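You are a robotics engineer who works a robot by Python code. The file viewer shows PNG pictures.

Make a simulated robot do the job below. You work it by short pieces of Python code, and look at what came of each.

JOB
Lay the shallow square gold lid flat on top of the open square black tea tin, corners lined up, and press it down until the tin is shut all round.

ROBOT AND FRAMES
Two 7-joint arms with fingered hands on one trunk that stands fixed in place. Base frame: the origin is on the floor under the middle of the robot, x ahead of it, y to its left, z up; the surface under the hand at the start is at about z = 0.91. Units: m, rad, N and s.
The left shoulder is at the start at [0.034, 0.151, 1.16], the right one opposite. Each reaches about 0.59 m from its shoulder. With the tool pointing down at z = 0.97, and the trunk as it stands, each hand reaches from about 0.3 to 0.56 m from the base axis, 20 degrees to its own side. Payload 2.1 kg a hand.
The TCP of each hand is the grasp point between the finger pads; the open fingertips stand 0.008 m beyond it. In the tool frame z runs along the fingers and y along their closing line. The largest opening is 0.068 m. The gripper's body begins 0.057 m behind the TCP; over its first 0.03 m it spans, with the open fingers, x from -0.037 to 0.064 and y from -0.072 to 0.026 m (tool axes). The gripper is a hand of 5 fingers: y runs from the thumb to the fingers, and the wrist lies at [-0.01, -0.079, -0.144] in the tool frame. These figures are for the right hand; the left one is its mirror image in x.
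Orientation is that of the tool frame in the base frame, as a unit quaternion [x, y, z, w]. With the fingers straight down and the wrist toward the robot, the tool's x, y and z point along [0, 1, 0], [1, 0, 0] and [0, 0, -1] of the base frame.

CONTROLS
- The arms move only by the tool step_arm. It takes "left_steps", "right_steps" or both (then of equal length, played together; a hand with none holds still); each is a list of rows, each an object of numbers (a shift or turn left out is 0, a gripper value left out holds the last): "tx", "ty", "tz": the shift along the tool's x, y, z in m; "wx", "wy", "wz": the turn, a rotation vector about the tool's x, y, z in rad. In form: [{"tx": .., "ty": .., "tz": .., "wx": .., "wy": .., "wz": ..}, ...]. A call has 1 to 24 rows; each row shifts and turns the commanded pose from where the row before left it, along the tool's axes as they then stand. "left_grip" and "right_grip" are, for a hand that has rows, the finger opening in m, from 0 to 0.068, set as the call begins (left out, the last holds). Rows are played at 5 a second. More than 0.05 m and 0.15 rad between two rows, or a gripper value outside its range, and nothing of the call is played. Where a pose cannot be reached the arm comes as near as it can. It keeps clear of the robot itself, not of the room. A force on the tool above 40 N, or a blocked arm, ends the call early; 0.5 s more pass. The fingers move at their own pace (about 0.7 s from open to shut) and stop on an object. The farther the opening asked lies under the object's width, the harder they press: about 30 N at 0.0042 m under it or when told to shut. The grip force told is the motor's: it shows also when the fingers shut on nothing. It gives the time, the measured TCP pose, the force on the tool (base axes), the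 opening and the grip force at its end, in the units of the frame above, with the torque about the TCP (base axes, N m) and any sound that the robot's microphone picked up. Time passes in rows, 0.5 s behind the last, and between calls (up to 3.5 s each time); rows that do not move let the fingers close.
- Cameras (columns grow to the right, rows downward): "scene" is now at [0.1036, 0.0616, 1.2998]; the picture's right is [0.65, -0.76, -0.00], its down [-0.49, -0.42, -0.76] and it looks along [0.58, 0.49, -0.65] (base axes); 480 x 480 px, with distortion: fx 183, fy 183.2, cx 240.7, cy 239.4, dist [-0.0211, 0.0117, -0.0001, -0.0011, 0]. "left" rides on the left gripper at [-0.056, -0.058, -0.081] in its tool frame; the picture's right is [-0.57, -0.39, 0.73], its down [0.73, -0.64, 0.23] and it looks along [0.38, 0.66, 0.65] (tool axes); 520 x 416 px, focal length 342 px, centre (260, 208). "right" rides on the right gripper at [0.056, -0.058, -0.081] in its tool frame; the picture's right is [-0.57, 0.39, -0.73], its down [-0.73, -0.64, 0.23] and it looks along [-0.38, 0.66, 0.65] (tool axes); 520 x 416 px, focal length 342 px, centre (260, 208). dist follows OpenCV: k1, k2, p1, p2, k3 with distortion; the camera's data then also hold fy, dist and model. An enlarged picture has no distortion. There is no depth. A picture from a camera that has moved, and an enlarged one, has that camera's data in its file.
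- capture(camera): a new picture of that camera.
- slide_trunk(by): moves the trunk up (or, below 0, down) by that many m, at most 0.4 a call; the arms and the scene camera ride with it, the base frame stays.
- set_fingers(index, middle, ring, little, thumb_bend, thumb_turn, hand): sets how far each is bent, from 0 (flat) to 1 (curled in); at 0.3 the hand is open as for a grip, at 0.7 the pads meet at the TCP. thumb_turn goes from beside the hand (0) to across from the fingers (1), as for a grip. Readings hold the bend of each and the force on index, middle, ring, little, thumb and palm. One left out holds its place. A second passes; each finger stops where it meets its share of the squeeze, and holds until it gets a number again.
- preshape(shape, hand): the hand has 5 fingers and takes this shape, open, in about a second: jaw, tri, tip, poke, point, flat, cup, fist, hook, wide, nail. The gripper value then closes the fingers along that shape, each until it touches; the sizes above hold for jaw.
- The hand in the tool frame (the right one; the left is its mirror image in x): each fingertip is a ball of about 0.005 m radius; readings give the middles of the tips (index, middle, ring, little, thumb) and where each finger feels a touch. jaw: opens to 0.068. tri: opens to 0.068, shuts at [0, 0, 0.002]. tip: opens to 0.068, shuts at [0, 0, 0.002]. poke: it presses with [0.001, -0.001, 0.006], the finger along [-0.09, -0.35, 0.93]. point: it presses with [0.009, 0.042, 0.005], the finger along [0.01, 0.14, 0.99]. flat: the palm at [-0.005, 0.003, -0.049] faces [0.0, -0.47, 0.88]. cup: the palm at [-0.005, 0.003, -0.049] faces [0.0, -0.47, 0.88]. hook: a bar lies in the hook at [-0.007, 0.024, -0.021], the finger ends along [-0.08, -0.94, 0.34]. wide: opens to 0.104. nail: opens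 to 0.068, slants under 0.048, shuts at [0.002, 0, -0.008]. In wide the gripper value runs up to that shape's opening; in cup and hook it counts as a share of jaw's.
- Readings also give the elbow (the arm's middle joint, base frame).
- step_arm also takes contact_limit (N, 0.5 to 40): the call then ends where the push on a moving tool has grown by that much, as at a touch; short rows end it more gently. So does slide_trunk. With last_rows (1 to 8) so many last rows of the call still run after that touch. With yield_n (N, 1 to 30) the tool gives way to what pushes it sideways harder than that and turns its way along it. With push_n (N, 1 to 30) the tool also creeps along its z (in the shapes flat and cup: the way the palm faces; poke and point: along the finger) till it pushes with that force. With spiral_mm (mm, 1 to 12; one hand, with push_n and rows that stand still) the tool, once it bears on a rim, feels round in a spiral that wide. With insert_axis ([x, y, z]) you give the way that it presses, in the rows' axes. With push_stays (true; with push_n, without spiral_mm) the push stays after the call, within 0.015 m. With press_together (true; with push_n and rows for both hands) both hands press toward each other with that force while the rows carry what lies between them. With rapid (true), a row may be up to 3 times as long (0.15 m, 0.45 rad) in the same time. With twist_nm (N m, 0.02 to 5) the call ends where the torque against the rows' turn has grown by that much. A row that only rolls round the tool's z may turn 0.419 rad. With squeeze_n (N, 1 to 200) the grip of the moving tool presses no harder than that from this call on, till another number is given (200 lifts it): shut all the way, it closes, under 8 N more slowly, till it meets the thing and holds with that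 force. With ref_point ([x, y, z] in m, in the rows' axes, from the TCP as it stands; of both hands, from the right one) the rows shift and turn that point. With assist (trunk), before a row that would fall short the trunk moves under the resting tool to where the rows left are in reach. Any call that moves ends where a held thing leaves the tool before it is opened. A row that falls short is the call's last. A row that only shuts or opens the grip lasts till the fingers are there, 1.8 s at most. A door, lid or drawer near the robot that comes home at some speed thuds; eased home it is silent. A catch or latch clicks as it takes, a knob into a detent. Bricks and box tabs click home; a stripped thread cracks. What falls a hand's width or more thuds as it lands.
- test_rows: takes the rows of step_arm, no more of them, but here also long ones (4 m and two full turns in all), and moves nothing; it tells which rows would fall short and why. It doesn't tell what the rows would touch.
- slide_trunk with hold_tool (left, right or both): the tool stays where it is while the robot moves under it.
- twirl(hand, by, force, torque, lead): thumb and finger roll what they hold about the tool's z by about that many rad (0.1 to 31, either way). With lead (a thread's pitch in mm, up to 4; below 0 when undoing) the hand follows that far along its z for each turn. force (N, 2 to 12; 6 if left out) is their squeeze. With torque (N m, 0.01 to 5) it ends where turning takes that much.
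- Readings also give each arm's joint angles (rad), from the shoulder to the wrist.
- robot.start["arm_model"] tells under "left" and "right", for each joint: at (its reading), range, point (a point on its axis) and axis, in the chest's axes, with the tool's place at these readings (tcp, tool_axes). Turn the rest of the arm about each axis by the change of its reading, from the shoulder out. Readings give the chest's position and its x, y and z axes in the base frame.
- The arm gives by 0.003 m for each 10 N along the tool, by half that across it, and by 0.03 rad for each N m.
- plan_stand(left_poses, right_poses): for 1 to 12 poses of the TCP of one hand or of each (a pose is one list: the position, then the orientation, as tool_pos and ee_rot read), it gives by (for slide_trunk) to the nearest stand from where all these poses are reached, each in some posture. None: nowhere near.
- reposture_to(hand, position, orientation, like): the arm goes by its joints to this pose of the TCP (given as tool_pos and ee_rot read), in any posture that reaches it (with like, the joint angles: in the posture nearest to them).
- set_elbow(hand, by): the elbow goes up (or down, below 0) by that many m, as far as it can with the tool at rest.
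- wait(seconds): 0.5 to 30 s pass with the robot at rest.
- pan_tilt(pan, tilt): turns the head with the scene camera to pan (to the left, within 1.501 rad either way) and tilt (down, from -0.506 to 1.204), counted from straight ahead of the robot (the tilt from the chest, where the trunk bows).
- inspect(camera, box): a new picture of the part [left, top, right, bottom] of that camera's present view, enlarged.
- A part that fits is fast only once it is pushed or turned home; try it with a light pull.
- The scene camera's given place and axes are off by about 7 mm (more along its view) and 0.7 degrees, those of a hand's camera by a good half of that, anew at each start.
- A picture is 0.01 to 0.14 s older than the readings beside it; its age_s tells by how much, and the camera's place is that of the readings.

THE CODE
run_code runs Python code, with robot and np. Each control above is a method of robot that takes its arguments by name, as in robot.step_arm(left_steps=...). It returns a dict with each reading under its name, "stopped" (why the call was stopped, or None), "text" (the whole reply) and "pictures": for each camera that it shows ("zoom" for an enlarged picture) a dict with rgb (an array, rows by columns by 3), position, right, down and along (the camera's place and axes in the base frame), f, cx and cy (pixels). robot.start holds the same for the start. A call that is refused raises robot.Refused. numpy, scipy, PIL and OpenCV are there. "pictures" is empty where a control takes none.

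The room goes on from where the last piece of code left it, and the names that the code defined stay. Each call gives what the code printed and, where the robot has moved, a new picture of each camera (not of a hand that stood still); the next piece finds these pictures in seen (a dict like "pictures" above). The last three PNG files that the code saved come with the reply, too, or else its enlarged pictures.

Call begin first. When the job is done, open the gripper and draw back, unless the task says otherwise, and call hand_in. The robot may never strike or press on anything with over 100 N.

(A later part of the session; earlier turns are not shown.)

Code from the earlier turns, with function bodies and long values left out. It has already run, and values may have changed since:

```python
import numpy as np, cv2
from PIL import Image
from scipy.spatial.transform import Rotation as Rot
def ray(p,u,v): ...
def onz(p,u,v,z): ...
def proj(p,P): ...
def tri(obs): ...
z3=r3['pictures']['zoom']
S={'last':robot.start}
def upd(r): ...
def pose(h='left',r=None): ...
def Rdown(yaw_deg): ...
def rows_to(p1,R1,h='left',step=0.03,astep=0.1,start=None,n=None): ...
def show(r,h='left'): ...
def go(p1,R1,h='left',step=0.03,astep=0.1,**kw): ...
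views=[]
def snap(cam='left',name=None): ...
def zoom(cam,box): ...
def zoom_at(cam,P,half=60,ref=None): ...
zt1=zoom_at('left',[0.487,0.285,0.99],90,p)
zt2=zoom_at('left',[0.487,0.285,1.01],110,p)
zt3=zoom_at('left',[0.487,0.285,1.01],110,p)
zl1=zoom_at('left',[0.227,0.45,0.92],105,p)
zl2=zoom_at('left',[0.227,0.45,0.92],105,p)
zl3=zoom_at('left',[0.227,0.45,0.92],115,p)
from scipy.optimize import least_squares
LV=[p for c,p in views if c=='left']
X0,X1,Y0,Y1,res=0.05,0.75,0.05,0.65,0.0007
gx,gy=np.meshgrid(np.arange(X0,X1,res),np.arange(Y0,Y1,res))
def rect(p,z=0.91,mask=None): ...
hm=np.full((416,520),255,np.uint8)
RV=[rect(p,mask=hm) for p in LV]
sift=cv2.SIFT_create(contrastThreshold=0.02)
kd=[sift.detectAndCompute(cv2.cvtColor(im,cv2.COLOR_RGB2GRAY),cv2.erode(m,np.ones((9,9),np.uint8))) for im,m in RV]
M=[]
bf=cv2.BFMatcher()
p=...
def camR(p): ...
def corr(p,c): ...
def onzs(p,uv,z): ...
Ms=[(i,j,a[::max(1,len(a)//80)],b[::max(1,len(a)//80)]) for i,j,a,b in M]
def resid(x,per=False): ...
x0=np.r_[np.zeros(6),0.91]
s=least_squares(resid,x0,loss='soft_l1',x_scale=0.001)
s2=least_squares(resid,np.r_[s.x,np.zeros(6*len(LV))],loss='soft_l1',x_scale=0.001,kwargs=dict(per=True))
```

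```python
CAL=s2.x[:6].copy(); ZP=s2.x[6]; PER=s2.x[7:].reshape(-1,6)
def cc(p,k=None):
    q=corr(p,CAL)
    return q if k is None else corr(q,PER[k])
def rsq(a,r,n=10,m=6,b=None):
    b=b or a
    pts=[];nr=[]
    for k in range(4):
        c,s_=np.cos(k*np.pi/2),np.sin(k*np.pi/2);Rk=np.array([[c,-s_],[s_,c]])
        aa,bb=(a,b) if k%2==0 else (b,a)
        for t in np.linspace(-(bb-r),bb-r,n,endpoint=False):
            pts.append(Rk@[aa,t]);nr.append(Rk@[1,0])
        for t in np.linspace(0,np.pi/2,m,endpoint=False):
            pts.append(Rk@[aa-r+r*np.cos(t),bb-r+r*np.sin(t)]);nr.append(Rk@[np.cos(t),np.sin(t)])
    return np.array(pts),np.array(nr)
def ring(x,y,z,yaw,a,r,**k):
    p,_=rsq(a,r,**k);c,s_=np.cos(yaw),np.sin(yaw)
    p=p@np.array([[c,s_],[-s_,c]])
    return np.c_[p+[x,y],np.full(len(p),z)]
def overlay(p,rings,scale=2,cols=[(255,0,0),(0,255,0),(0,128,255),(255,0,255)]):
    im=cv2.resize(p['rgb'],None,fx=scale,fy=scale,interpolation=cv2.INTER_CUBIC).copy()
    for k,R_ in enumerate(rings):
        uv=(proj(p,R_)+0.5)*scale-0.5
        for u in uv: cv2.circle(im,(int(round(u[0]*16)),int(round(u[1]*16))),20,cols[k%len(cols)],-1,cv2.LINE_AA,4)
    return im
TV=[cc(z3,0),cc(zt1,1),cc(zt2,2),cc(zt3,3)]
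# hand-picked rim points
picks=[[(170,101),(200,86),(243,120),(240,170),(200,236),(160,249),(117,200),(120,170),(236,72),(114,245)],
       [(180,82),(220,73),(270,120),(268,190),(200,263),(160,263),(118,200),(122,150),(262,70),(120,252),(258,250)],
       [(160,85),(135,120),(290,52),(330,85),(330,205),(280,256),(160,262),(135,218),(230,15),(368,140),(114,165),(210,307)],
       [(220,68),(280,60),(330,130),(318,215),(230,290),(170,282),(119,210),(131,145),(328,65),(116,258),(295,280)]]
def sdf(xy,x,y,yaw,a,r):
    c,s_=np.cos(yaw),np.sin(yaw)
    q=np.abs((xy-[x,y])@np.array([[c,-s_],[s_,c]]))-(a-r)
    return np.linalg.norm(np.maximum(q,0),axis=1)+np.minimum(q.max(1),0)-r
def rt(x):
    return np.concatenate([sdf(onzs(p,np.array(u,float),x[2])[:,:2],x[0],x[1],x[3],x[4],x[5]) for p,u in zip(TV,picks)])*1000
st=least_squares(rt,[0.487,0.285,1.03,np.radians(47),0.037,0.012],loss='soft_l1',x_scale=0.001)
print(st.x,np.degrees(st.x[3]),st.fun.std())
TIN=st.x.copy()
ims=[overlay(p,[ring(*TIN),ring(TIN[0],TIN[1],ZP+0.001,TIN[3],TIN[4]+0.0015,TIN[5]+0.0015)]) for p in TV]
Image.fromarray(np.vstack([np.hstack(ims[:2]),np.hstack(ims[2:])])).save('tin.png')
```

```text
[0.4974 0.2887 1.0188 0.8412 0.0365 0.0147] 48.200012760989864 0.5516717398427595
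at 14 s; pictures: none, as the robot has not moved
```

View /workdir/runs/start0/tin.png

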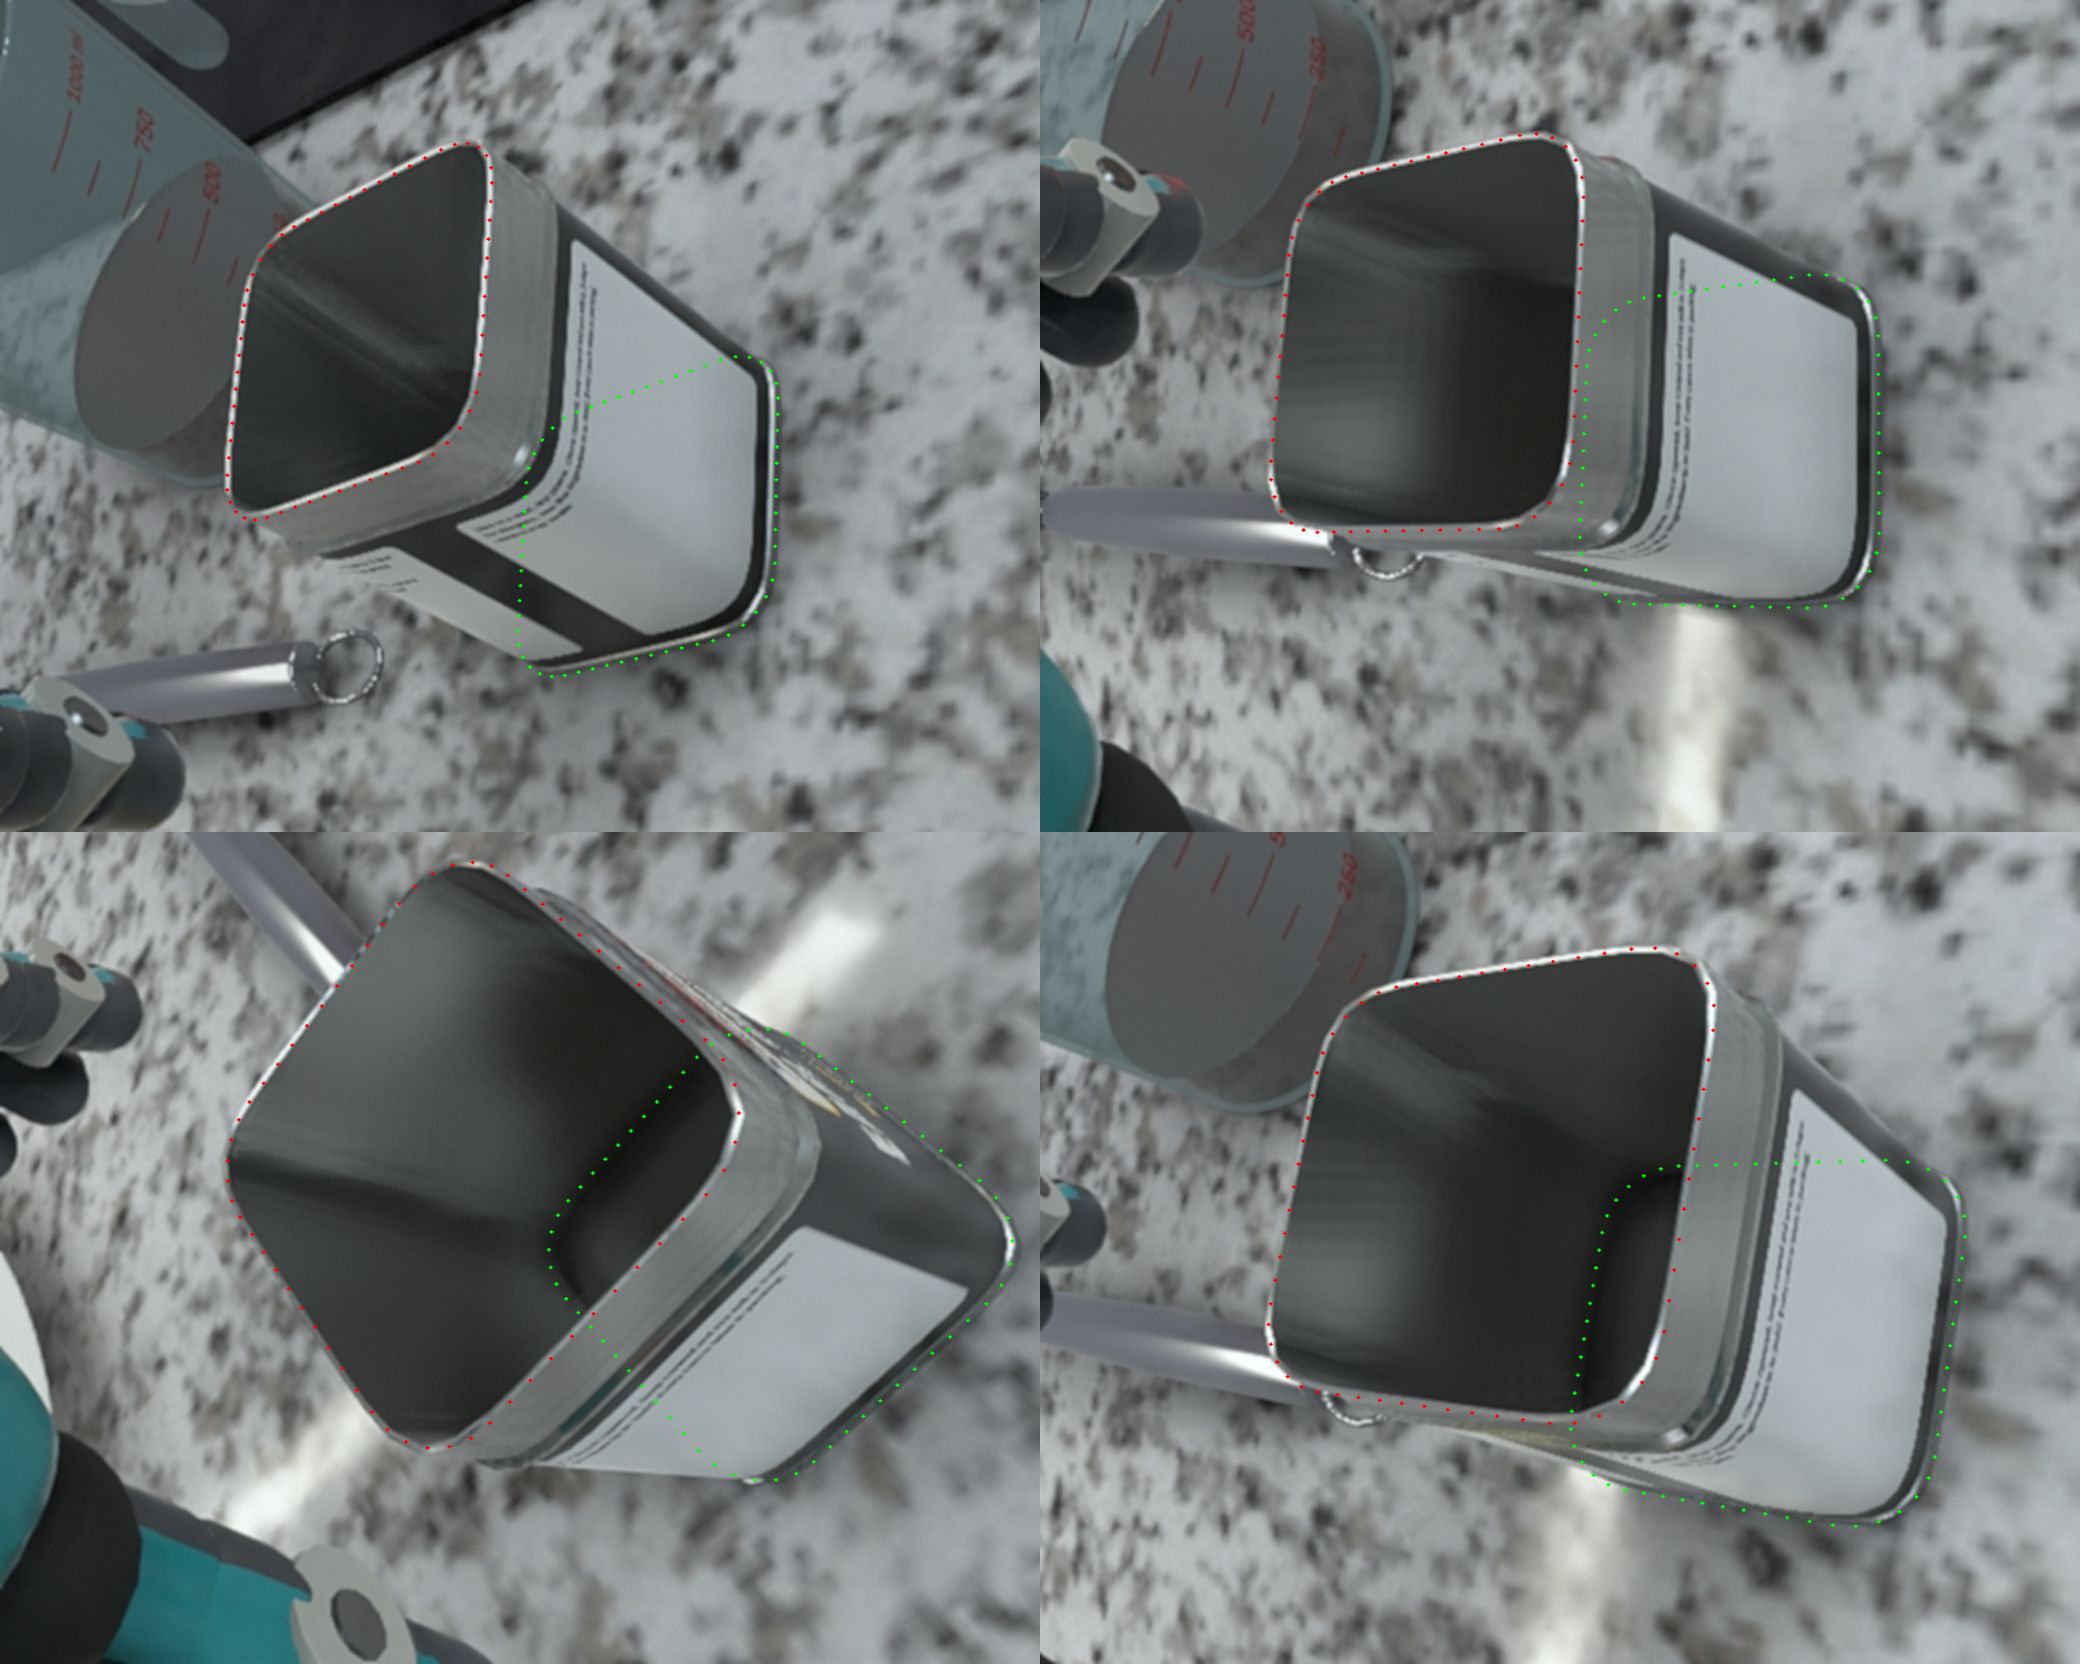

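```python
from scipy.ndimage import map_coordinates, gaussian_filter
def inner_edges(p,T):
    g=gaussian_filter(p['rgb'].astype(float).mean(2),0.7)
    out=[]
    ds=np.linspace(-0.003,0.002,51)
    prof=np.array([map_coordinates(g,proj(p,ring(T[0],T[1],T[2],T[3],T[4]+d,T[5]+d,n=14))[:,::-1].T,order=1) for d in ds])
    gr=np.gradient(prof,axis=0)
    for k in range(prof.shape[1]):
        i=gr[:,k].argmax()
        if 2<i<48 and gr[i,k]>1.5:
            d=ds[i]; out.append(proj(p,ring(T[0],T[1],T[2],T[3],T[4]+d,T[5]+d,n=14)[k])[0])
    return np.array(out)
picks=[inner_edges(p,TIN) for p in TV]
st=least_squares(rt,TIN,loss='soft_l1',f_scale=0.3,x_scale=0.001)
print(st.x,np.degrees(st.x[3]),st.fun.std(),[len(a) for a in picks])
TINi=st.x.copy()
# lid: inner panel edge picks (inner edge of the step) and silhouettes
LDV=[cc(zl1,5),cc(zl2,6),cc(zl3,7)]
def goldmask(p):
    hsv=cv2.cvtColor(p['rgb'],cv2.COLOR_RGB2HSV)
    m=((hsv[...,0]>12)&(hsv[...,0]<36)&(hsv[...,1]>70)&(hsv[...,2]>35)).astype(np.uint8)
    m=cv2.morphologyEx(m,cv2.MORPH_CLOSE,np.ones((3,3),np.uint8))
    n,l,stt,_=cv2.connectedComponentsWithStats(m)
    return (l==1+stt[1:,4].argmax()).astype(np.uint8)
def hull_pts(p,step=4):
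    m=goldmask(p)
    c=max(cv2.findContours(m,cv2.RETR_EXTERNAL,cv2.CHAIN_APPROX_NONE)[0],key=len)
    h=cv2.convexHull(c)
    pts=[q[0] for q in c[::step] if abs(cv2.pointPolygonTest(h,(float(q[0][0]),float(q[0][1])),True))<1.5]
    return np.array(pts,float)
def lid_rings(a,r,h):
    e=0.0015
    return [ring(0,0,0.0006,0,a+0.0005,r+0.0005,n=1,m=8),ring(0,0,h-e,0,a,r,n=1,m=8),ring(0,0,h,0,a-e,r-e,n=1,m=8)]
def polydist(poly,pts):
    from scipy.spatial import ConvexHull
    E=ConvexHull(poly).equations
    return (pts@E[:,:2].T+E[:,2]).max(1)
HP=[hull_pts(p) for p in LDV]
def lidpts(x):
    return Rot.from_rotvec([0,0,x[2]]).apply(np.vstack(lid_rings(x[3],x[4],x[5])))+[x[0],x[1],ZP]
def rl(x):
    return np.concatenate([polydist(proj(p,lidpts(x)),h) for p,h in zip(LDV,HP)])
sl=least_squares(rl,[0.227,0.45,np.radians(45),0.039,0.015,0.018],loss='soft_l1',x_scale=0.001)
print(sl.x,np.degrees(sl.x[2]),sl.fun.std())
LID=sl.x.copy()
ims=[overlay(p,[ring(LID[0],LID[1],ZP+0.0006,LID[2],LID[3]+0.0005,LID[4]+0.0005),ring(LID[0],LID[1],ZP+LID[5]-0.0015,LID[2],LID[3],LID[4])],scale=1) for p in LDV]
Image.fromarray(np.hstack(ims)).save('lid.png')
```

```text
[0.497  0.2883 1.0198 0.8343 0.0357 0.0144] 47.801442165593336 0.4020531021395067 [80, 80, 79, 80]
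[0.2328 0.4461 0.7821 0.0383 0.015  0.0177] 44.81209996665969 1.3852950900310743
at 14 s; pictures: lid.png
```

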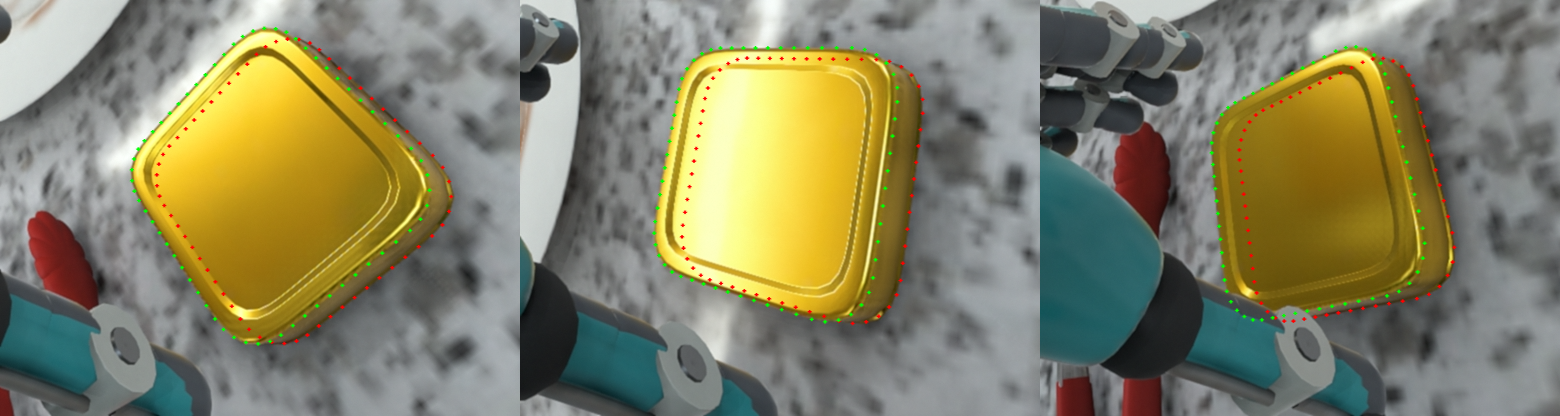

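```python
r=go([LID[0],LID[1],0.99],Rdown(44.8))
r=upd(robot.preshape(shape='wide',hand='left'));print(r['left_width'],r['left_bend'],r['left_fingertips'])
for w in (0.092,0.077,0.070):
    r=upd(robot.step_arm(left_steps=[{}]*3,left_grip=w));print(r['left_width'],r['left_bend'],r['left_fingertips'])
r=upd(robot.step_arm(left_steps=[{}]*3,left_grip=0.077));print(r['text'])
pw=snap('left')
```

```text
left pos [0.2328 0.4457 0.9918] yaw 44.46 z [-0.0031 -0.0074 -1.    ] F [0.5, -0.4, 0.0] T [0.01, 0.0, 0.01] w 0.0679 gf 0.0 stopped None
0.0951 [0.11, 0.15, 0.13, 0.02, 0.0, 1.0] [[-0.0037, 0.0543, -0.0069], [0.0067, 0.0563, -0.0082], [0.0181, 0.0549, -0.0099], [0.0301, 0.0503, -0.0238], [0.0013, -0.0552, -0.0097]]
0.0929 [0.18, 0.19, 0.17, 0.1, 0.0, 1.0] [[-0.0035, 0.0507, -0.0064], [0.0073, 0.0504, -0.0048], [0.0179, 0.0505, -0.0065], [0.0289, 0.0464, -0.0208], [0.0004, -0.0514, -0.0067]]
0.078 [0.27, 0.27, 0.25, 0.22, 0.06, 0.98] [[-0.0036, 0.0426, -0.0002], [0.0072, 0.043, 0.0001], [0.0178, 0.0442, -0.0024], [0.0288, 0.042, -0.0164], [-0.0007, -0.044, -0.0017]]
0.0691 [0.3, 0.29, 0.29, 0.28, 0.33, 0.97] [[-0.0045, 0.0377, 0.0017], [0.0076, 0.039, 0.002], [0.018, 0.0403, -0.0013], [0.0288, 0.0394, -0.0131], [-0.0006, -0.04, 0.0008]]
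clock: 21.1
left_tool_pos: [0.2329, 0.4454, 0.9919]
left_ee_rot: [0.385, 0.923, -0.004, 0.0]
left_wrist_force: [0.6, -0.1, -0.1]
left_mean force: [-0.04, 0.1, -0.17]
left_torque: [0.01, 0.02, 0.04]
left_width: 0.0742
left_gripper_force: 0.1
left_shape: wide
left_bend: [0.27, 0.26, 0.25, 0.22, 0.14, 0.97]
left_finger forces: [0.0, 0.0, 0.1, 0.0, 0.1, 0.0]
left_fingertips: [[-0.0041, 0.0405, 0.0015], [0.0075, 0.0428, 0.0003], [0.0188, 0.0443, -0.0025], [0.0287, 0.0428, -0.015], [-0.0003, -0.0435, -0.0003]]
left_joint angles: [-0.417, 0.915, 0.963, 1.946, 0.778, -1.525, 0.497]
left_elbow: [-0.0084, 0.3384, 1.0506]
right_tool_pos: [0.3955, 0.0031, 1.2035]
right_ee_rot: [0.706, 0.708, -0.001, 0.0]
right_wrist_force: [0.9, 0.6, 0.3]
right_mean force: [0.11, -0.14, 0.03]
right_torque: [0.03, -0.01, -0.03]
right_width: 0.0677
right_gripper_force: 0.0
right_shape: jaw
right_bend: [0.3, 0.3, 0.3, 0.3, 0.3, 0.97]
right_finger forces: [0.0, 0.1, 0.0, 0.0, 0.1, 0.0]
right_fingertips: [[0.0046, 0.0379, 0.0018], [-0.0071, 0.0384, 0.0026], [-0.0183, 0.0385, -0.0008], [-0.0286, 0.0372, -0.0118], [-0.0009, -0.039, 0.0014]]
right_joint angles: [2.039, 0.195, -1.264, 1.302, -1.873, 1.749, -2.1]
right_elbow: [0.2346, -0.17, 1.2527]
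left joints allow a turn about the tool's z of: [1.745, -1.396]
trunk travel left (down, up): [-0.4, 0.504]
chest position: [0.0167, 0.0023, 1.1607]
chest axes: [[0.9978, -0.0001, -0.0664], [0.0, 1.0, -0.0021], [0.0664, 0.0021, 0.9978]]
head pan, tilt: [0.705, 0.7]
at 21 s; pictures: scene, left
```

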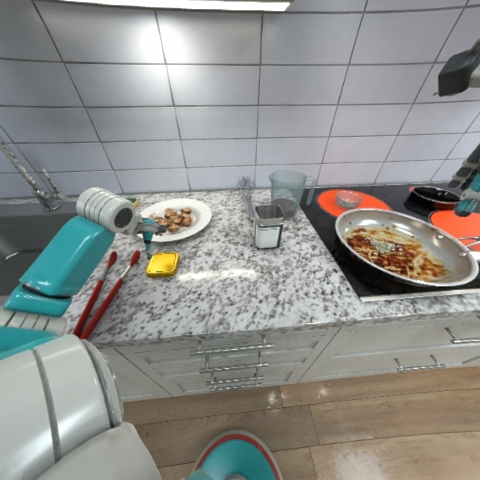

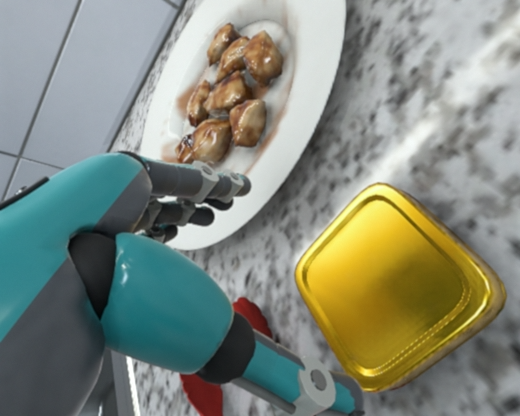

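```python
Rg=Rdown(44.8)
xg=Rg.apply([1,0,0])
G=np.array([LID[0],LID[1],0])-0.003*xg
r=go([G[0],G[1],0.95],Rg,left_grip=0.096,step=0.012)
r=go([G[0],G[1],0.932],Rg,step=0.006)
print(r['left_fingertips'])
p=snap('left');q=cc(p)
t,R=pose()
tips=R.apply(r['left_fingertips'])+t
Image.fromarray(overlay(q,[ring(LID[0],LID[1],ZP+0.0006,LID[2],LID[3]+0.0005,LID[4]+0.0005),ring(LID[0],LID[1],ZP+LID[5]-0.0015,LID[2],LID[3],LID[4]),tips])).save('o.png')
zs=zoom_at('scene',[LID[0],LID[1],0.93],30)
```

```text
left pos [0.2344 0.4441 0.9476] yaw 44.20 z [ 0.0003 -0.0045 -1.    ] F [-0.3, 0.6, 0.3] T [-0.02, 0.03, 0.03] w 0.0891 gf 0.0 stopped None
left pos [0.2349 0.445  0.9318] yaw 45.08 z [-0.0014  0.0071 -1.    ] F [0.1, 0.3, -0.1] T [0.03, 0.03, 0.0] w 0.0891 gf 0.1 stopped None
[[-0.0034, 0.0513, -0.0052], [0.0069, 0.052, -0.0063], [0.0179, 0.0537, -0.0089], [0.0294, 0.0489, -0.022], [0.0001, -0.0527, -0.0073]]
at 24 s; pictures: scene, left, o.png
```

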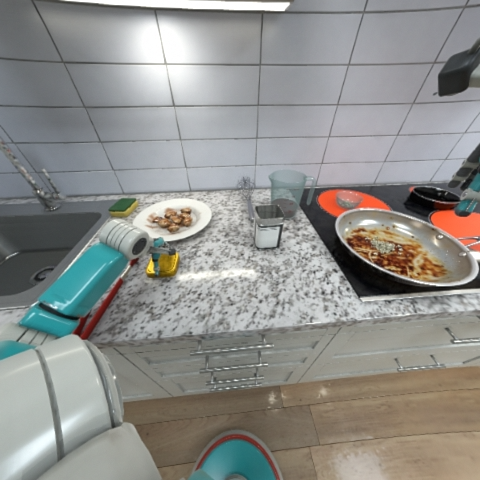

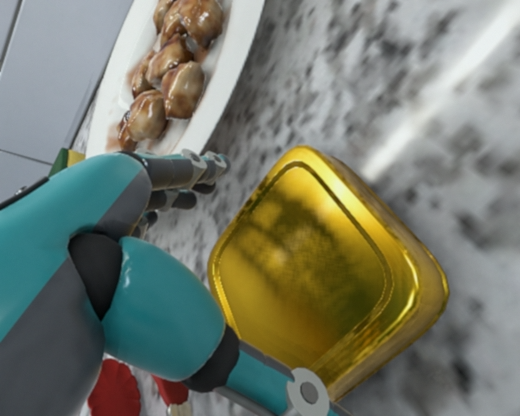

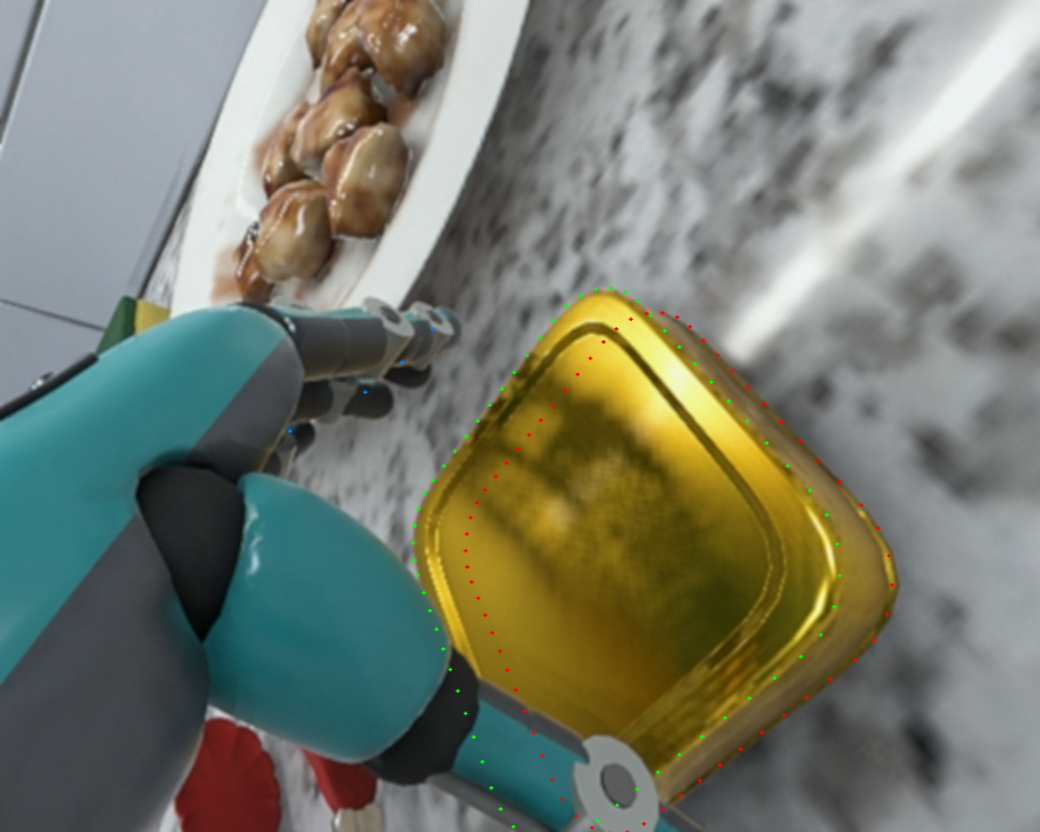

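```python
r=upd(robot.step_arm(left_steps=[{'tz':0.003}]*5,contact_limit=2));show(r)
r=upd(robot.step_arm(left_steps=[{'tz':0.001}]*12,contact_limit=2));show(r)
print(r['left_fingertips'],r['left_finger forces'])
print([l for l in r['text'].split('\n') if 'touch' in l])
```

```text
left pos [0.2361 0.4443 0.9192] yaw 45.23 z [-0.0014  0.0071 -1.    ] F [-0.4, 0.6, 0.3] T [0.0, -0.03, 0.0] w 0.0891 gf 0.0 stopped None
left pos [0.2353 0.4444 0.9138] yaw 45.23 z [-0.0014  0.0071 -1.    ] F [-0.1, -0.6, -0.3] T [-0.02, 0.02, 0.02] w 0.0992 gf 0.1 stopped stopped in row 8 (left hand): the force on the tool changed by as much as was asked; the commanded pose now lies on the row's line, as far along as the tool got
[[-0.0043, 0.0533, -0.0073], [0.0069, 0.052, -0.0063], [0.0179, 0.0537, -0.0089], [0.0294, 0.0489, -0.022], [0.0002, -0.0537, -0.0082]] [0.0, 0.0, 0.1, 0.0, 0.1, 0.0]
[]
at 30 s; pictures: scene, left
```

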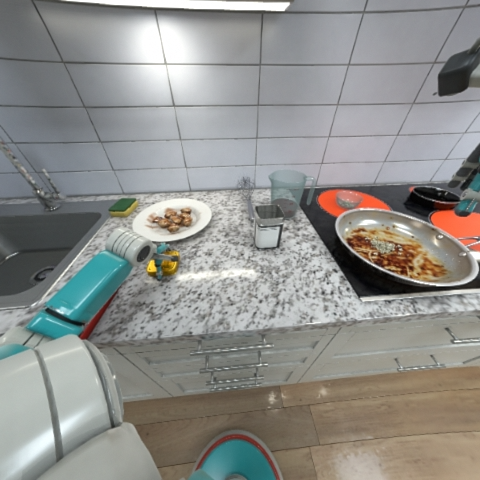

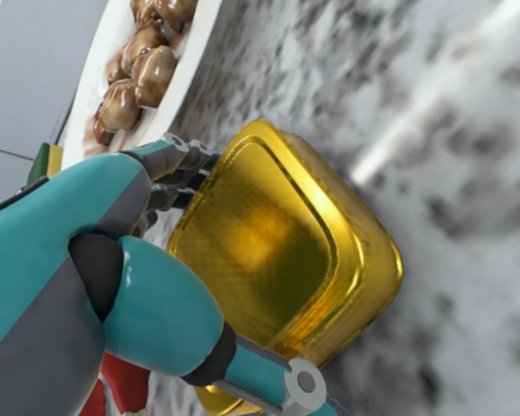

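```python
p0=snap('left')
r=go([G[0],G[1],0.9205],Rg,step=0.003)
r=upd(robot.step_arm(left_steps=[{}]*3,left_grip=0.084));show(r);print(r['left_fingertips'],r['left_finger forces'])
r=upd(robot.step_arm(left_steps=[{}]*6,left_grip=0.068,squeeze_n=12));show(r);print(r['left_fingertips'],r['left_finger forces'])
print([l for l in r['text'].split('\n') if 'touch' in l or 'mean' in l])
```

```text
left pos [0.2347 0.4427 0.9184] yaw 44.72 z [ 0.0018 -0.0008 -1.    ] F [0.0, -0.2, -0.4] T [0.02, 0.04, -0.02] w 0.096 gf 0.1 stopped None
left pos [0.2348 0.4428 0.9184] yaw 44.72 z [ 0.0029 -0.0034 -1.    ] F [-0.3, 0.1, 0.9] T [-0.01, -0.03, 0.0] w 0.0842 gf 0.0 stopped None
[[-0.0035, 0.047, -0.0029], [0.0064, 0.0471, -0.0019], [0.0174, 0.0469, -0.0047], [0.028, 0.0452, -0.0176], [-0.0006, -0.0467, -0.0029]] [0.0, 0.0, 0.0, 0.0, 0.0, 0.0]
left pos [0.2352 0.4435 0.9206] yaw 44.72 z [ 0.0022 -0.0052 -1.    ] F [-0.5, -0.7, 4.4] T [-0.09, 0.06, -0.04] w 0.0741 gf 12.2 stopped None
[[-0.0043, 0.0435, -0.0019], [0.0072, 0.0443, 0.0012], [0.0185, 0.0447, -0.0013], [0.0285, 0.0358, -0.0121], [0.0001, -0.043, -0.0002]] [7.7, 4.4, 3.1, 0.1, 16.4, 0.0]
['left_mean force: [-0.6, -0.28, 1.81]', 'left_touch: [[-0.0039, 0.0407, -0.0052], [0.0068, 0.0409, 0.0005], [0.018, 0.0411, -0.0026], -, [-0.0001, -0.0401, -0.004]]', 'right_mean force: [-0.06, -0.29, -0.05]']
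at 34 s; pictures: scene, left
```

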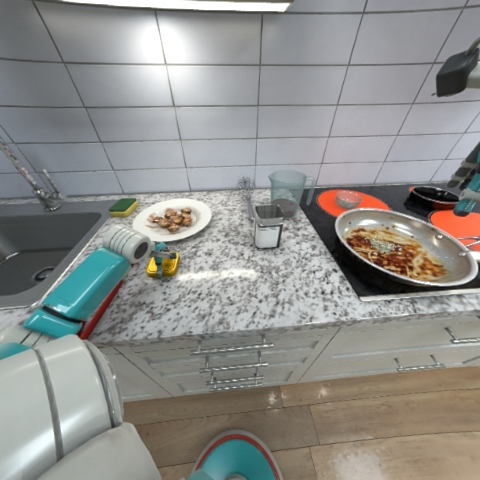

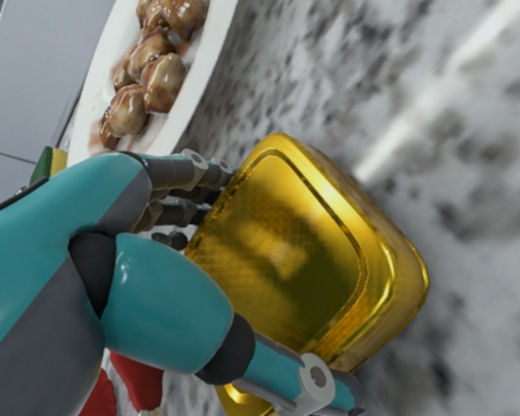

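```python
pg=snap('left')
r=upd(robot.step_arm(left_steps=[{'tz':-0.003}]*4+[{'tz':-0.008}]*6+[{}]*2));show(r);print(r['left_fingertips'],r['left_finger forces'])
print([l for l in r['text'].split('\n') if 'touch' in l or 'mean' in l])
ph=snap('left')
t,R=pose()
zs=zoom_at('scene',t,25)
```

```text
left pos [0.2348 0.4435 0.9782] yaw 44.72 z [ 0.0029 -0.0034 -1.    ] F [0.6, -0.8, 0.0] T [-0.01, 0.01, 0.0] w 0.0742 gf 11.9 stopped None
[[-0.0043, 0.0435, -0.0019], [0.0067, 0.0433, 0.001], [0.0183, 0.0433, -0.002], [0.0285, 0.0358, -0.0121], [0.0001, -0.043, -0.0002]] [7.2, 4.3, 3.4, 0.0, 15.0, 0.0]
['left_mean force: [-0.15, 0.28, -0.52]', 'left_touch: [[-0.0045, 0.0409, -0.0045], [0.0067, 0.0414, 0.0013], [0.0179, 0.0406, -0.0029], -, [0.0004, -0.0412, -0.0031]]', 'right_mean force: [0.11, -0.1, 0.12]']
at 37 s; pictures: scene, left, 067_zoom.png
```

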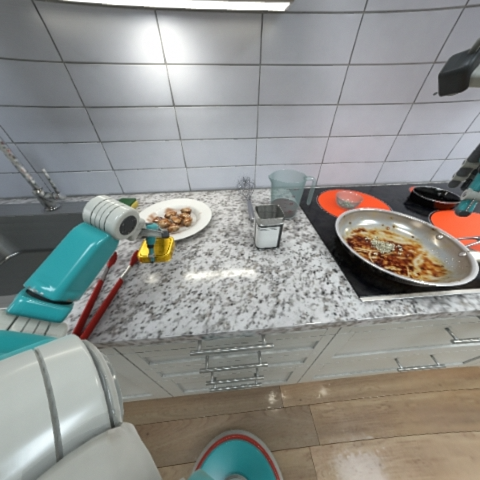

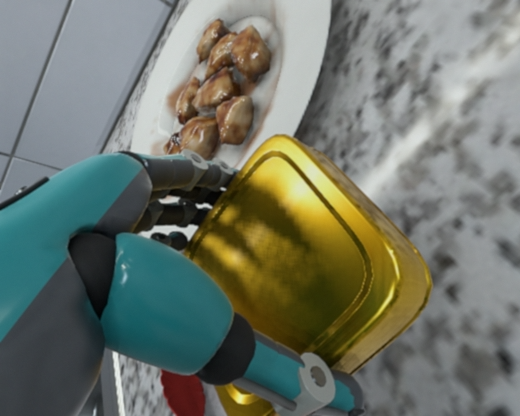

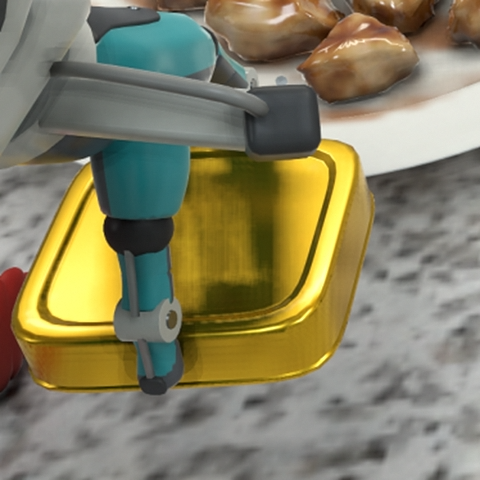

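```python
Rt=Rdown(48.0)
r=go([0.25,0.43,1.065],Rt,step=0.015)
r=go([0.36,0.31,1.065],Rt,step=0.015)
print(r['left_fingertips'],r['left_finger forces'],r['left_joint angles'])
ph2=snap('left')
zh2=zoom('left',[150,120,450,416])
print(zh2['rgb'].shape)
t,R=pose()
zs2=zoom_at('scene',t,30)
print(robot.test_rows(left_steps=rows_to([0.497,0.288,1.05],Rt))['text'])
```

```text
left pos [0.249  0.4291 1.0661] yaw 47.80 z [-0.0023  0.0052 -1.    ] F [0.3, 0.3, -0.1] T [0.01, 0.01, -0.02] w 0.0742 gf 11.8 stopped None
left pos [0.3622 0.3118 1.0665] yaw 47.80 z [ 0.0019 -0.0007 -1.    ] F [0.2, -0.2, -0.3] T [-0.03, 0.0, 0.01] w 0.0739 gf 12.1 stopped None
[[-0.0044, 0.0424, -0.0008], [0.0067, 0.0433, 0.001], [0.0186, 0.0421, -0.0024], [0.0285, 0.0358, -0.0121], [0.0, -0.0439, -0.0021]] [6.9, 3.8, 3.8, 0.1, 14.3, 0.0] [-0.552, 2.011, 0.616, 1.89, 1.237, -1.337, 1.52]
(416, 520, 3)
left hand would fall short: row 5 (row 5: joint 1, 2 at its end (1 is at the shoulder); short by 0.01 m and 0.0 rad; another posture of the arm reaches the last pose; with assist the robot looks for a place from which the rows are in reach)
left fingertips at the last pose, as now bent (base frame): [[0.527, 0.318, 1.049], [0.519, 0.325, 1.048], [0.51, 0.332, 1.051], [0.498, 0.334, 1.061], [0.466, 0.256, 1.05]]
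at 41 s; pictures: scene, left, 072_zoom.png, 074_zoom.png
```

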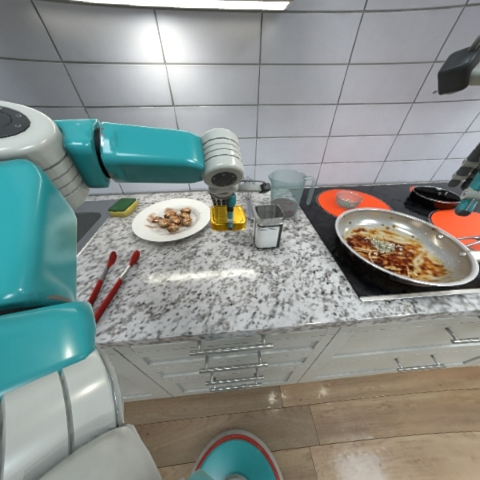

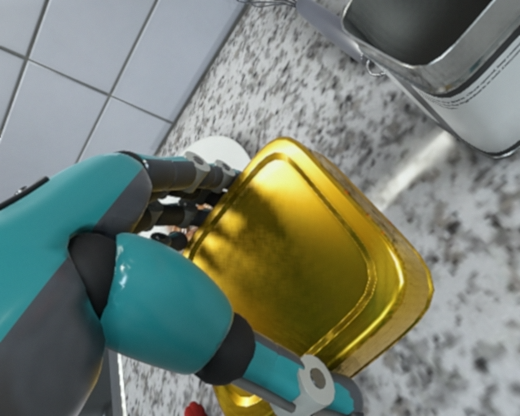

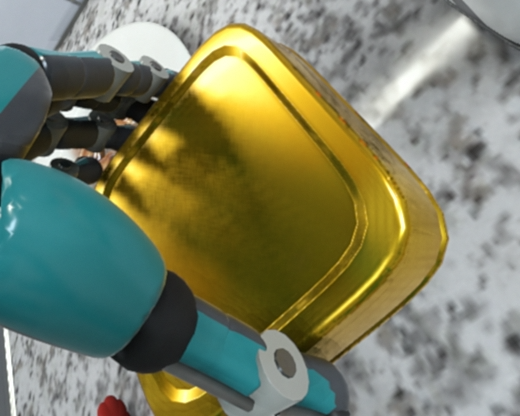

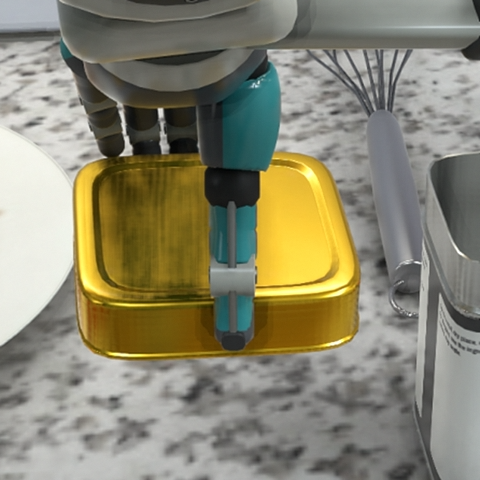

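```python
AM=robot.start['arm_model']
def fk(q,h='left',full=False):
    m=AM[h];R=Rot.identity();t=np.zeros(3);pts=[]
    for i in range(7):
        pnt=np.array(m['point'][i]);ax=np.array(m['axis'][i]);ax=ax/np.linalg.norm(ax)
        pts.append(R.apply(pnt)+t)
        Ri=Rot.from_rotvec(ax*(q[i]-m['at'][i]))
        t=R.apply(pnt-Ri.apply(pnt))+t;R=R*Ri
    p=R.apply(m['tcp'])+t;Rt_=R*Rot.from_matrix(np.array(m['tool_axes']).T)
    return (p,Rt_,pts) if full else (p,Rt_)
def chest(r=None):
    r=r or S['last'];return np.array(r['chest position']),Rot.from_matrix(np.array(r['chest axes']).T)
cp,cR=chest()
p_,R_=fk(S['last']['left_joint angles']);print(cR.apply(p_)+cp,pose()[0],((cR*R_).inv()*pose()[1]).as_rotvec())
lo,hi=np.array(AM['left']['range']).T
def ik(P,R,q0,dz=0,j=None):
    def f(q):
        p_,R_=fk(q)
        e=np.r_[cR.apply(p_)+cp+[0,0,dz]-P,0.2*((cR*R_).inv()*R).as_rotvec()]
        return e if j is None else np.r_[e,0.05*(q[j[0]]-j[1])]
    s=least_squares(f,np.clip(q0,lo+1e-3,hi-1e-3),bounds=(lo,hi));return s.x,np.linalg.norm(s.fun[:6])
rng=np.random.default_rng(0)
for dz in (0,0.05):
    sols=[]
    for k in range(40):
        q,e=ik(np.array([0.497,0.288,1.035]),Rt,rng.uniform(lo,hi),dz)
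        if e<1e-4: sols.append((np.minimum(q-lo,hi-q).min(),q,cR.apply(fk(q,full=True)[2][3])+cp+[0,0,dz]))
    sols.sort(key=lambda a:-a[0])
    print(dz,len(sols))
    for s_ in sols[:12]: print('%.2f'%s_[0],s_[1].round(2),s_[2].round(3))
```

```text
[0.3573 0.3089 1.0682] [0.3622 0.3118 1.0665] [0.005  0.0005 0.0024]
0 17
0.66 [ 1.65  0.55 -1.46  0.7  -2.2   1.3  -2.1 ] [0.234 0.242 1.164]
0.62 [ 1.53  0.51 -1.09  0.7   0.65 -1.39  0.96] [0.236 0.238 1.149]
0.60 [ 1.5   0.5  -1.01  0.7   0.59 -1.4   0.94] [0.236 0.236 1.146]
0.56 [ 1.34  0.22  0.01  0.7  -0.32 -1.45  0.59] [0.246 0.197 1.121]
0.54 [ 1.34  0.29 -0.2   0.7  -0.11 -1.47  0.67] [0.243 0.208 1.123]
0.54 [ 1.35  0.32 -0.29  0.7  -0.03 -1.47  0.7 ] [0.242 0.212 1.124]
0.52 [ 1.58  0.54 -1.27  0.7  -2.35  1.35 -2.14] [0.235 0.24  1.157]
0.51 [ 1.58  0.54 -1.27  0.7  -2.35  1.35 -2.14] [0.235 0.24  1.156]
0.50 [ 1.36  0.1   0.35  0.7  -0.64 -1.39  0.47] [0.249 0.181 1.123]
0.47 [ 1.56  0.53 -1.21  0.7  -2.39  1.36 -2.15] [0.235 0.24  1.154]
0.44 [ 1.39  0.04  0.54  0.71 -0.82 -1.34  0.42] [0.251 0.171 1.127]
0.42 [ 1.55  0.52 -1.15  0.7  -2.44  1.38 -2.16] [0.235 0.239 1.152]
0.05 22
0.65 [ 1.23  0.32 -0.29  0.69 -0.04 -1.35  0.76] [0.237 0.211 1.15 ]
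0.65 [ 1.27  0.39 -0.53  0.69  0.17 -1.35  0.84] [0.235 0.221 1.156]
0.65 [ 1.27  0.4  -0.56  0.69  0.2  -1.34  0.85] [0.235 0.222 1.157]
0.65 [ 1.3   0.43 -0.7   0.69  0.31 -1.33  0.9 ] [0.234 0.227 1.161]
0.65 [ 1.22  0.25 -0.09  0.69 -0.22 -1.34  0.68] [0.239 0.202 1.147]
0.65 [ 1.46  0.53 -1.26  0.69  0.75 -1.24  1.06] [0.234 0.239 1.181]
0.65 [ 1.65  0.53 -1.85  0.69  1.2  -1.09  1.17] [0.235 0.239 1.206]
0.58 [ 1.22  0.18  0.13  0.69 -0.42 -1.32  0.6 ] [0.241 0.191 1.147]
0.56 [ 1.49  0.54 -1.37  0.69 -2.31  1.22 -2.05] [0.234 0.24  1.186]
0.54 [ 1.49  0.53 -1.35  0.69 -2.32  1.22 -2.06] [0.234 0.24  1.185]
0.45 [ 1.73  0.5  -2.12  0.69  1.41 -1.01  1.2 ] [0.237 0.235 1.216]
0.39 [ 1.75  0.49 -2.17  0.69  1.45 -0.99  1.2 ] [0.237 0.234 1.218]
at 41 s; pictures: none, as the robot has not moved
```

```python
r=go([0.26,0.43,1.065],Rt,step=0.015);print(r['left_joint angles'],r['left_elbow'])
r=upd(robot.set_elbow(hand='left',by=-0.06));show(r);print(r['left_joint angles'],r['left_elbow'],r['left_finger forces'])
print(robot.test_rows(left_steps=rows_to([0.497,0.288,1.06],Rt,step=0.02))['text'])
```

```text
left pos [0.2572 0.4285 1.0645] yaw 48.27 z [ 0.0019 -0.0007 -1.    ] F [0.1, 1.1, -0.2] T [0.01, 0.02, 0.02] w 0.0733 gf 12.3 stopped None
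[-0.244, 1.166, 0.915, 1.95, 0.862, -1.763, 0.691] [0.0283, 0.3574, 1.0884]
left pos [0.2576 0.4284 1.0646] yaw 48.27 z [ 0.0019 -0.0007 -1.    ] F [0.1, 0.7, -0.6] T [-0.01, -0.03, 0.01] w 0.0729 gf 11.8 stopped None
[0.227, 0.946, 0.74, 1.95, 0.576, -1.984, 0.424] [0.0724, 0.336, 1.05] [6.6, 4.6, 5.7, 0.0, 16.9, 0.0]
every row is in reach
left fingertips at the last pose, as now bent (base frame): [[0.529, 0.318, 1.059], [0.52, 0.326, 1.058], [0.513, 0.333, 1.06], [0.5, 0.335, 1.071], [0.468, 0.257, 1.06]]
at 45 s; pictures: scene, left
```

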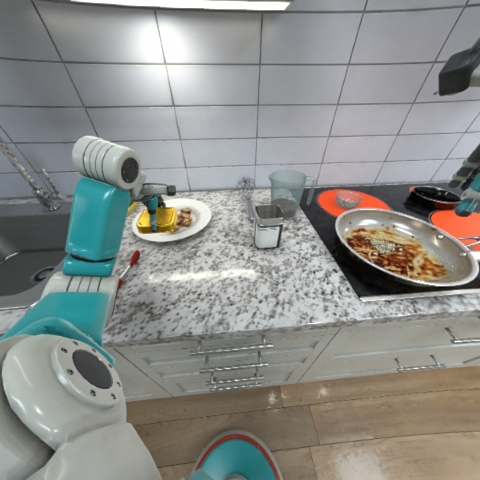

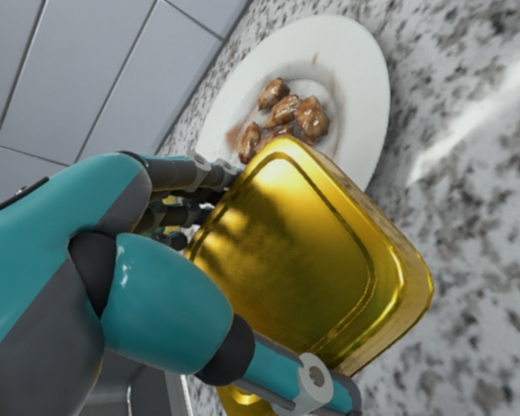

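```python
r=go([0.36,0.36,1.065],Rt,step=0.015);print(r['left_joint angles'],r['left_elbow'])
r=go([0.45,0.28,1.065],Rt,step=0.015);print(r['left_joint angles'],r['left_elbow'],r['left_finger forces'],r['left_fingertips'])
ph3=snap('left')
zh3=zoom('left',[150,120,520,416])
t,R=pose()
zs3=zoom_at('scene',t,30)
```

```text
left pos [0.3584 0.3609 1.0665] yaw 47.80 z [ 0.0004 -0.0045 -1.    ] F [-0.2, -0.1, -0.8] T [-0.01, 0.01, -0.02] w 0.074 gf 12.0 stopped None
[0.853, 1.098, -0.265, 1.756, 0.682, -1.841, 0.913] [0.125, 0.3418, 1.1048]
left pos [0.4521 0.2799 1.0624] yaw 48.16 z [-0.003   0.0033 -1.    ] F [-0.8, 0.2, 0.3] T [-0.01, -0.01, -0.02] w 0.0729 gf 12.1 stopped None
[1.251, 0.62, -0.588, 1.307, 0.363, -1.822, 0.929] [0.215, 0.263, 1.1117] [6.3, 3.7, 4.4, 0.0, 14.1, 0.0] [[-0.0035, 0.0416, -0.0003], [0.0073, 0.0411, 0.0007], [0.0184, 0.0411, -0.0003], [0.0285, 0.0358, -0.0121], [-0.0006, -0.0447, -0.001]]
at 49 s; pictures: scene, left, 084_zoom.png, 086_zoom.png
```

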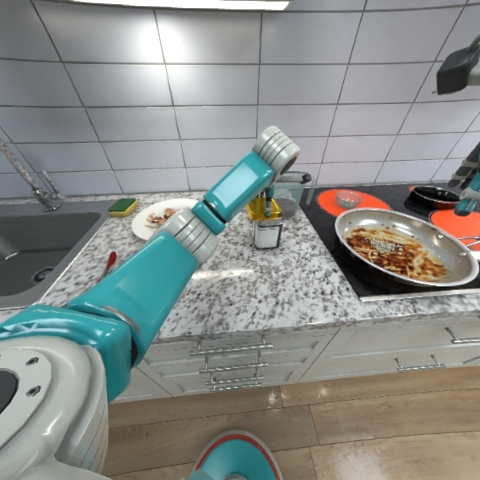

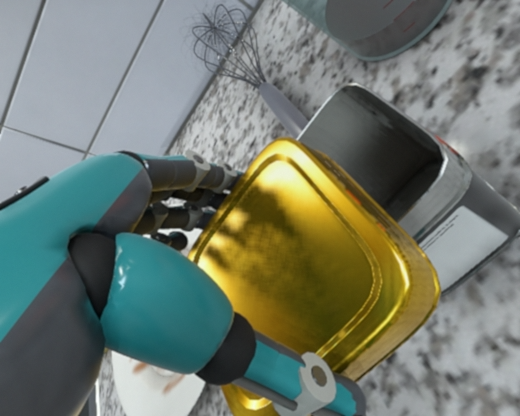

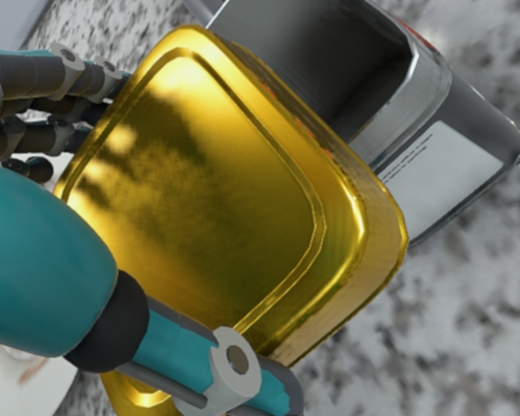

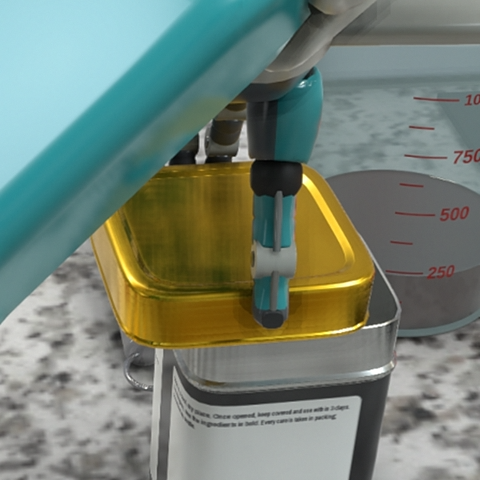

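```python
from scipy.optimize import minimize
def gradimg(p,s=0.8):
    g=p['rgb'].astype(float)
    g=np.log(g[...,0]+g[...,1]+20)
    return gaussian_filter(g,s,order=(0,1)),gaussian_filter(g,s,order=(1,0))
def edge_score(p,G,P,mask=None):
    uv=proj(p,P);tg=np.roll(uv,-1,0)-np.roll(uv,1,0);tg/=np.linalg.norm(tg,axis=1)[:,None]+1e-9
    gx_=map_coordinates(G[0],uv[:,::-1].T,order=1);gy_=map_coordinates(G[1],uv[:,::-1].T,order=1)
    v=np.sqrt(np.abs(gx_*tg[:,1]-gy_*tg[:,0])+1e-4)
    if mask is not None: v=v*map_coordinates(mask.astype(float),uv[:,::-1].T,order=0)
    return v.mean()
GL=[gradimg(p) for p in LDV]
A=np.arange(0.028,0.036,0.0002);Z=np.arange(0.013,0.021,0.0002)
best=np.zeros((len(A),len(Z)));br=best.copy()
for i,a in enumerate(A):
    for j,z in enumerate(Z):
        v=[(sum(edge_score(p,g,ring(LID[0],LID[1],ZP+z,LID[2],a,r_,n=12)) for p,g in zip(LDV,GL)),r_) for r_ in (0.011,)]
        best[i,j],br[i,j]=max(v)
from scipy.ndimage import maximum_filter
for i,j in zip(*np.where((best==maximum_filter(best,5))&(best>best.max()*0.85))): print(A[i],Z[j],br[i,j],best[i,j])
def sc(x):
    return -sum(edge_score(p,g,ring(x[0],x[1],ZP+x[3],x[2],x[4],x[5],n=16))+edge_score(p,g,ring(x[0],x[1],ZP+x[6],x[2],x[7],x[8],n=16)) for p,g in zip(LDV,GL))
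Image.fromarray(cv2.resize((255*(best-best.min())/np.ptp(best)).astype(np.uint8),None,fx=8,fy=8,interpolation=0)).save('b.png')
```

```text
0.030599999999999985 0.01680000000000001 0.011 0.8579462715202044
0.032599999999999976 0.01780000000000001 0.011 0.8281477571780058
at 49 s; pictures: b.png
```

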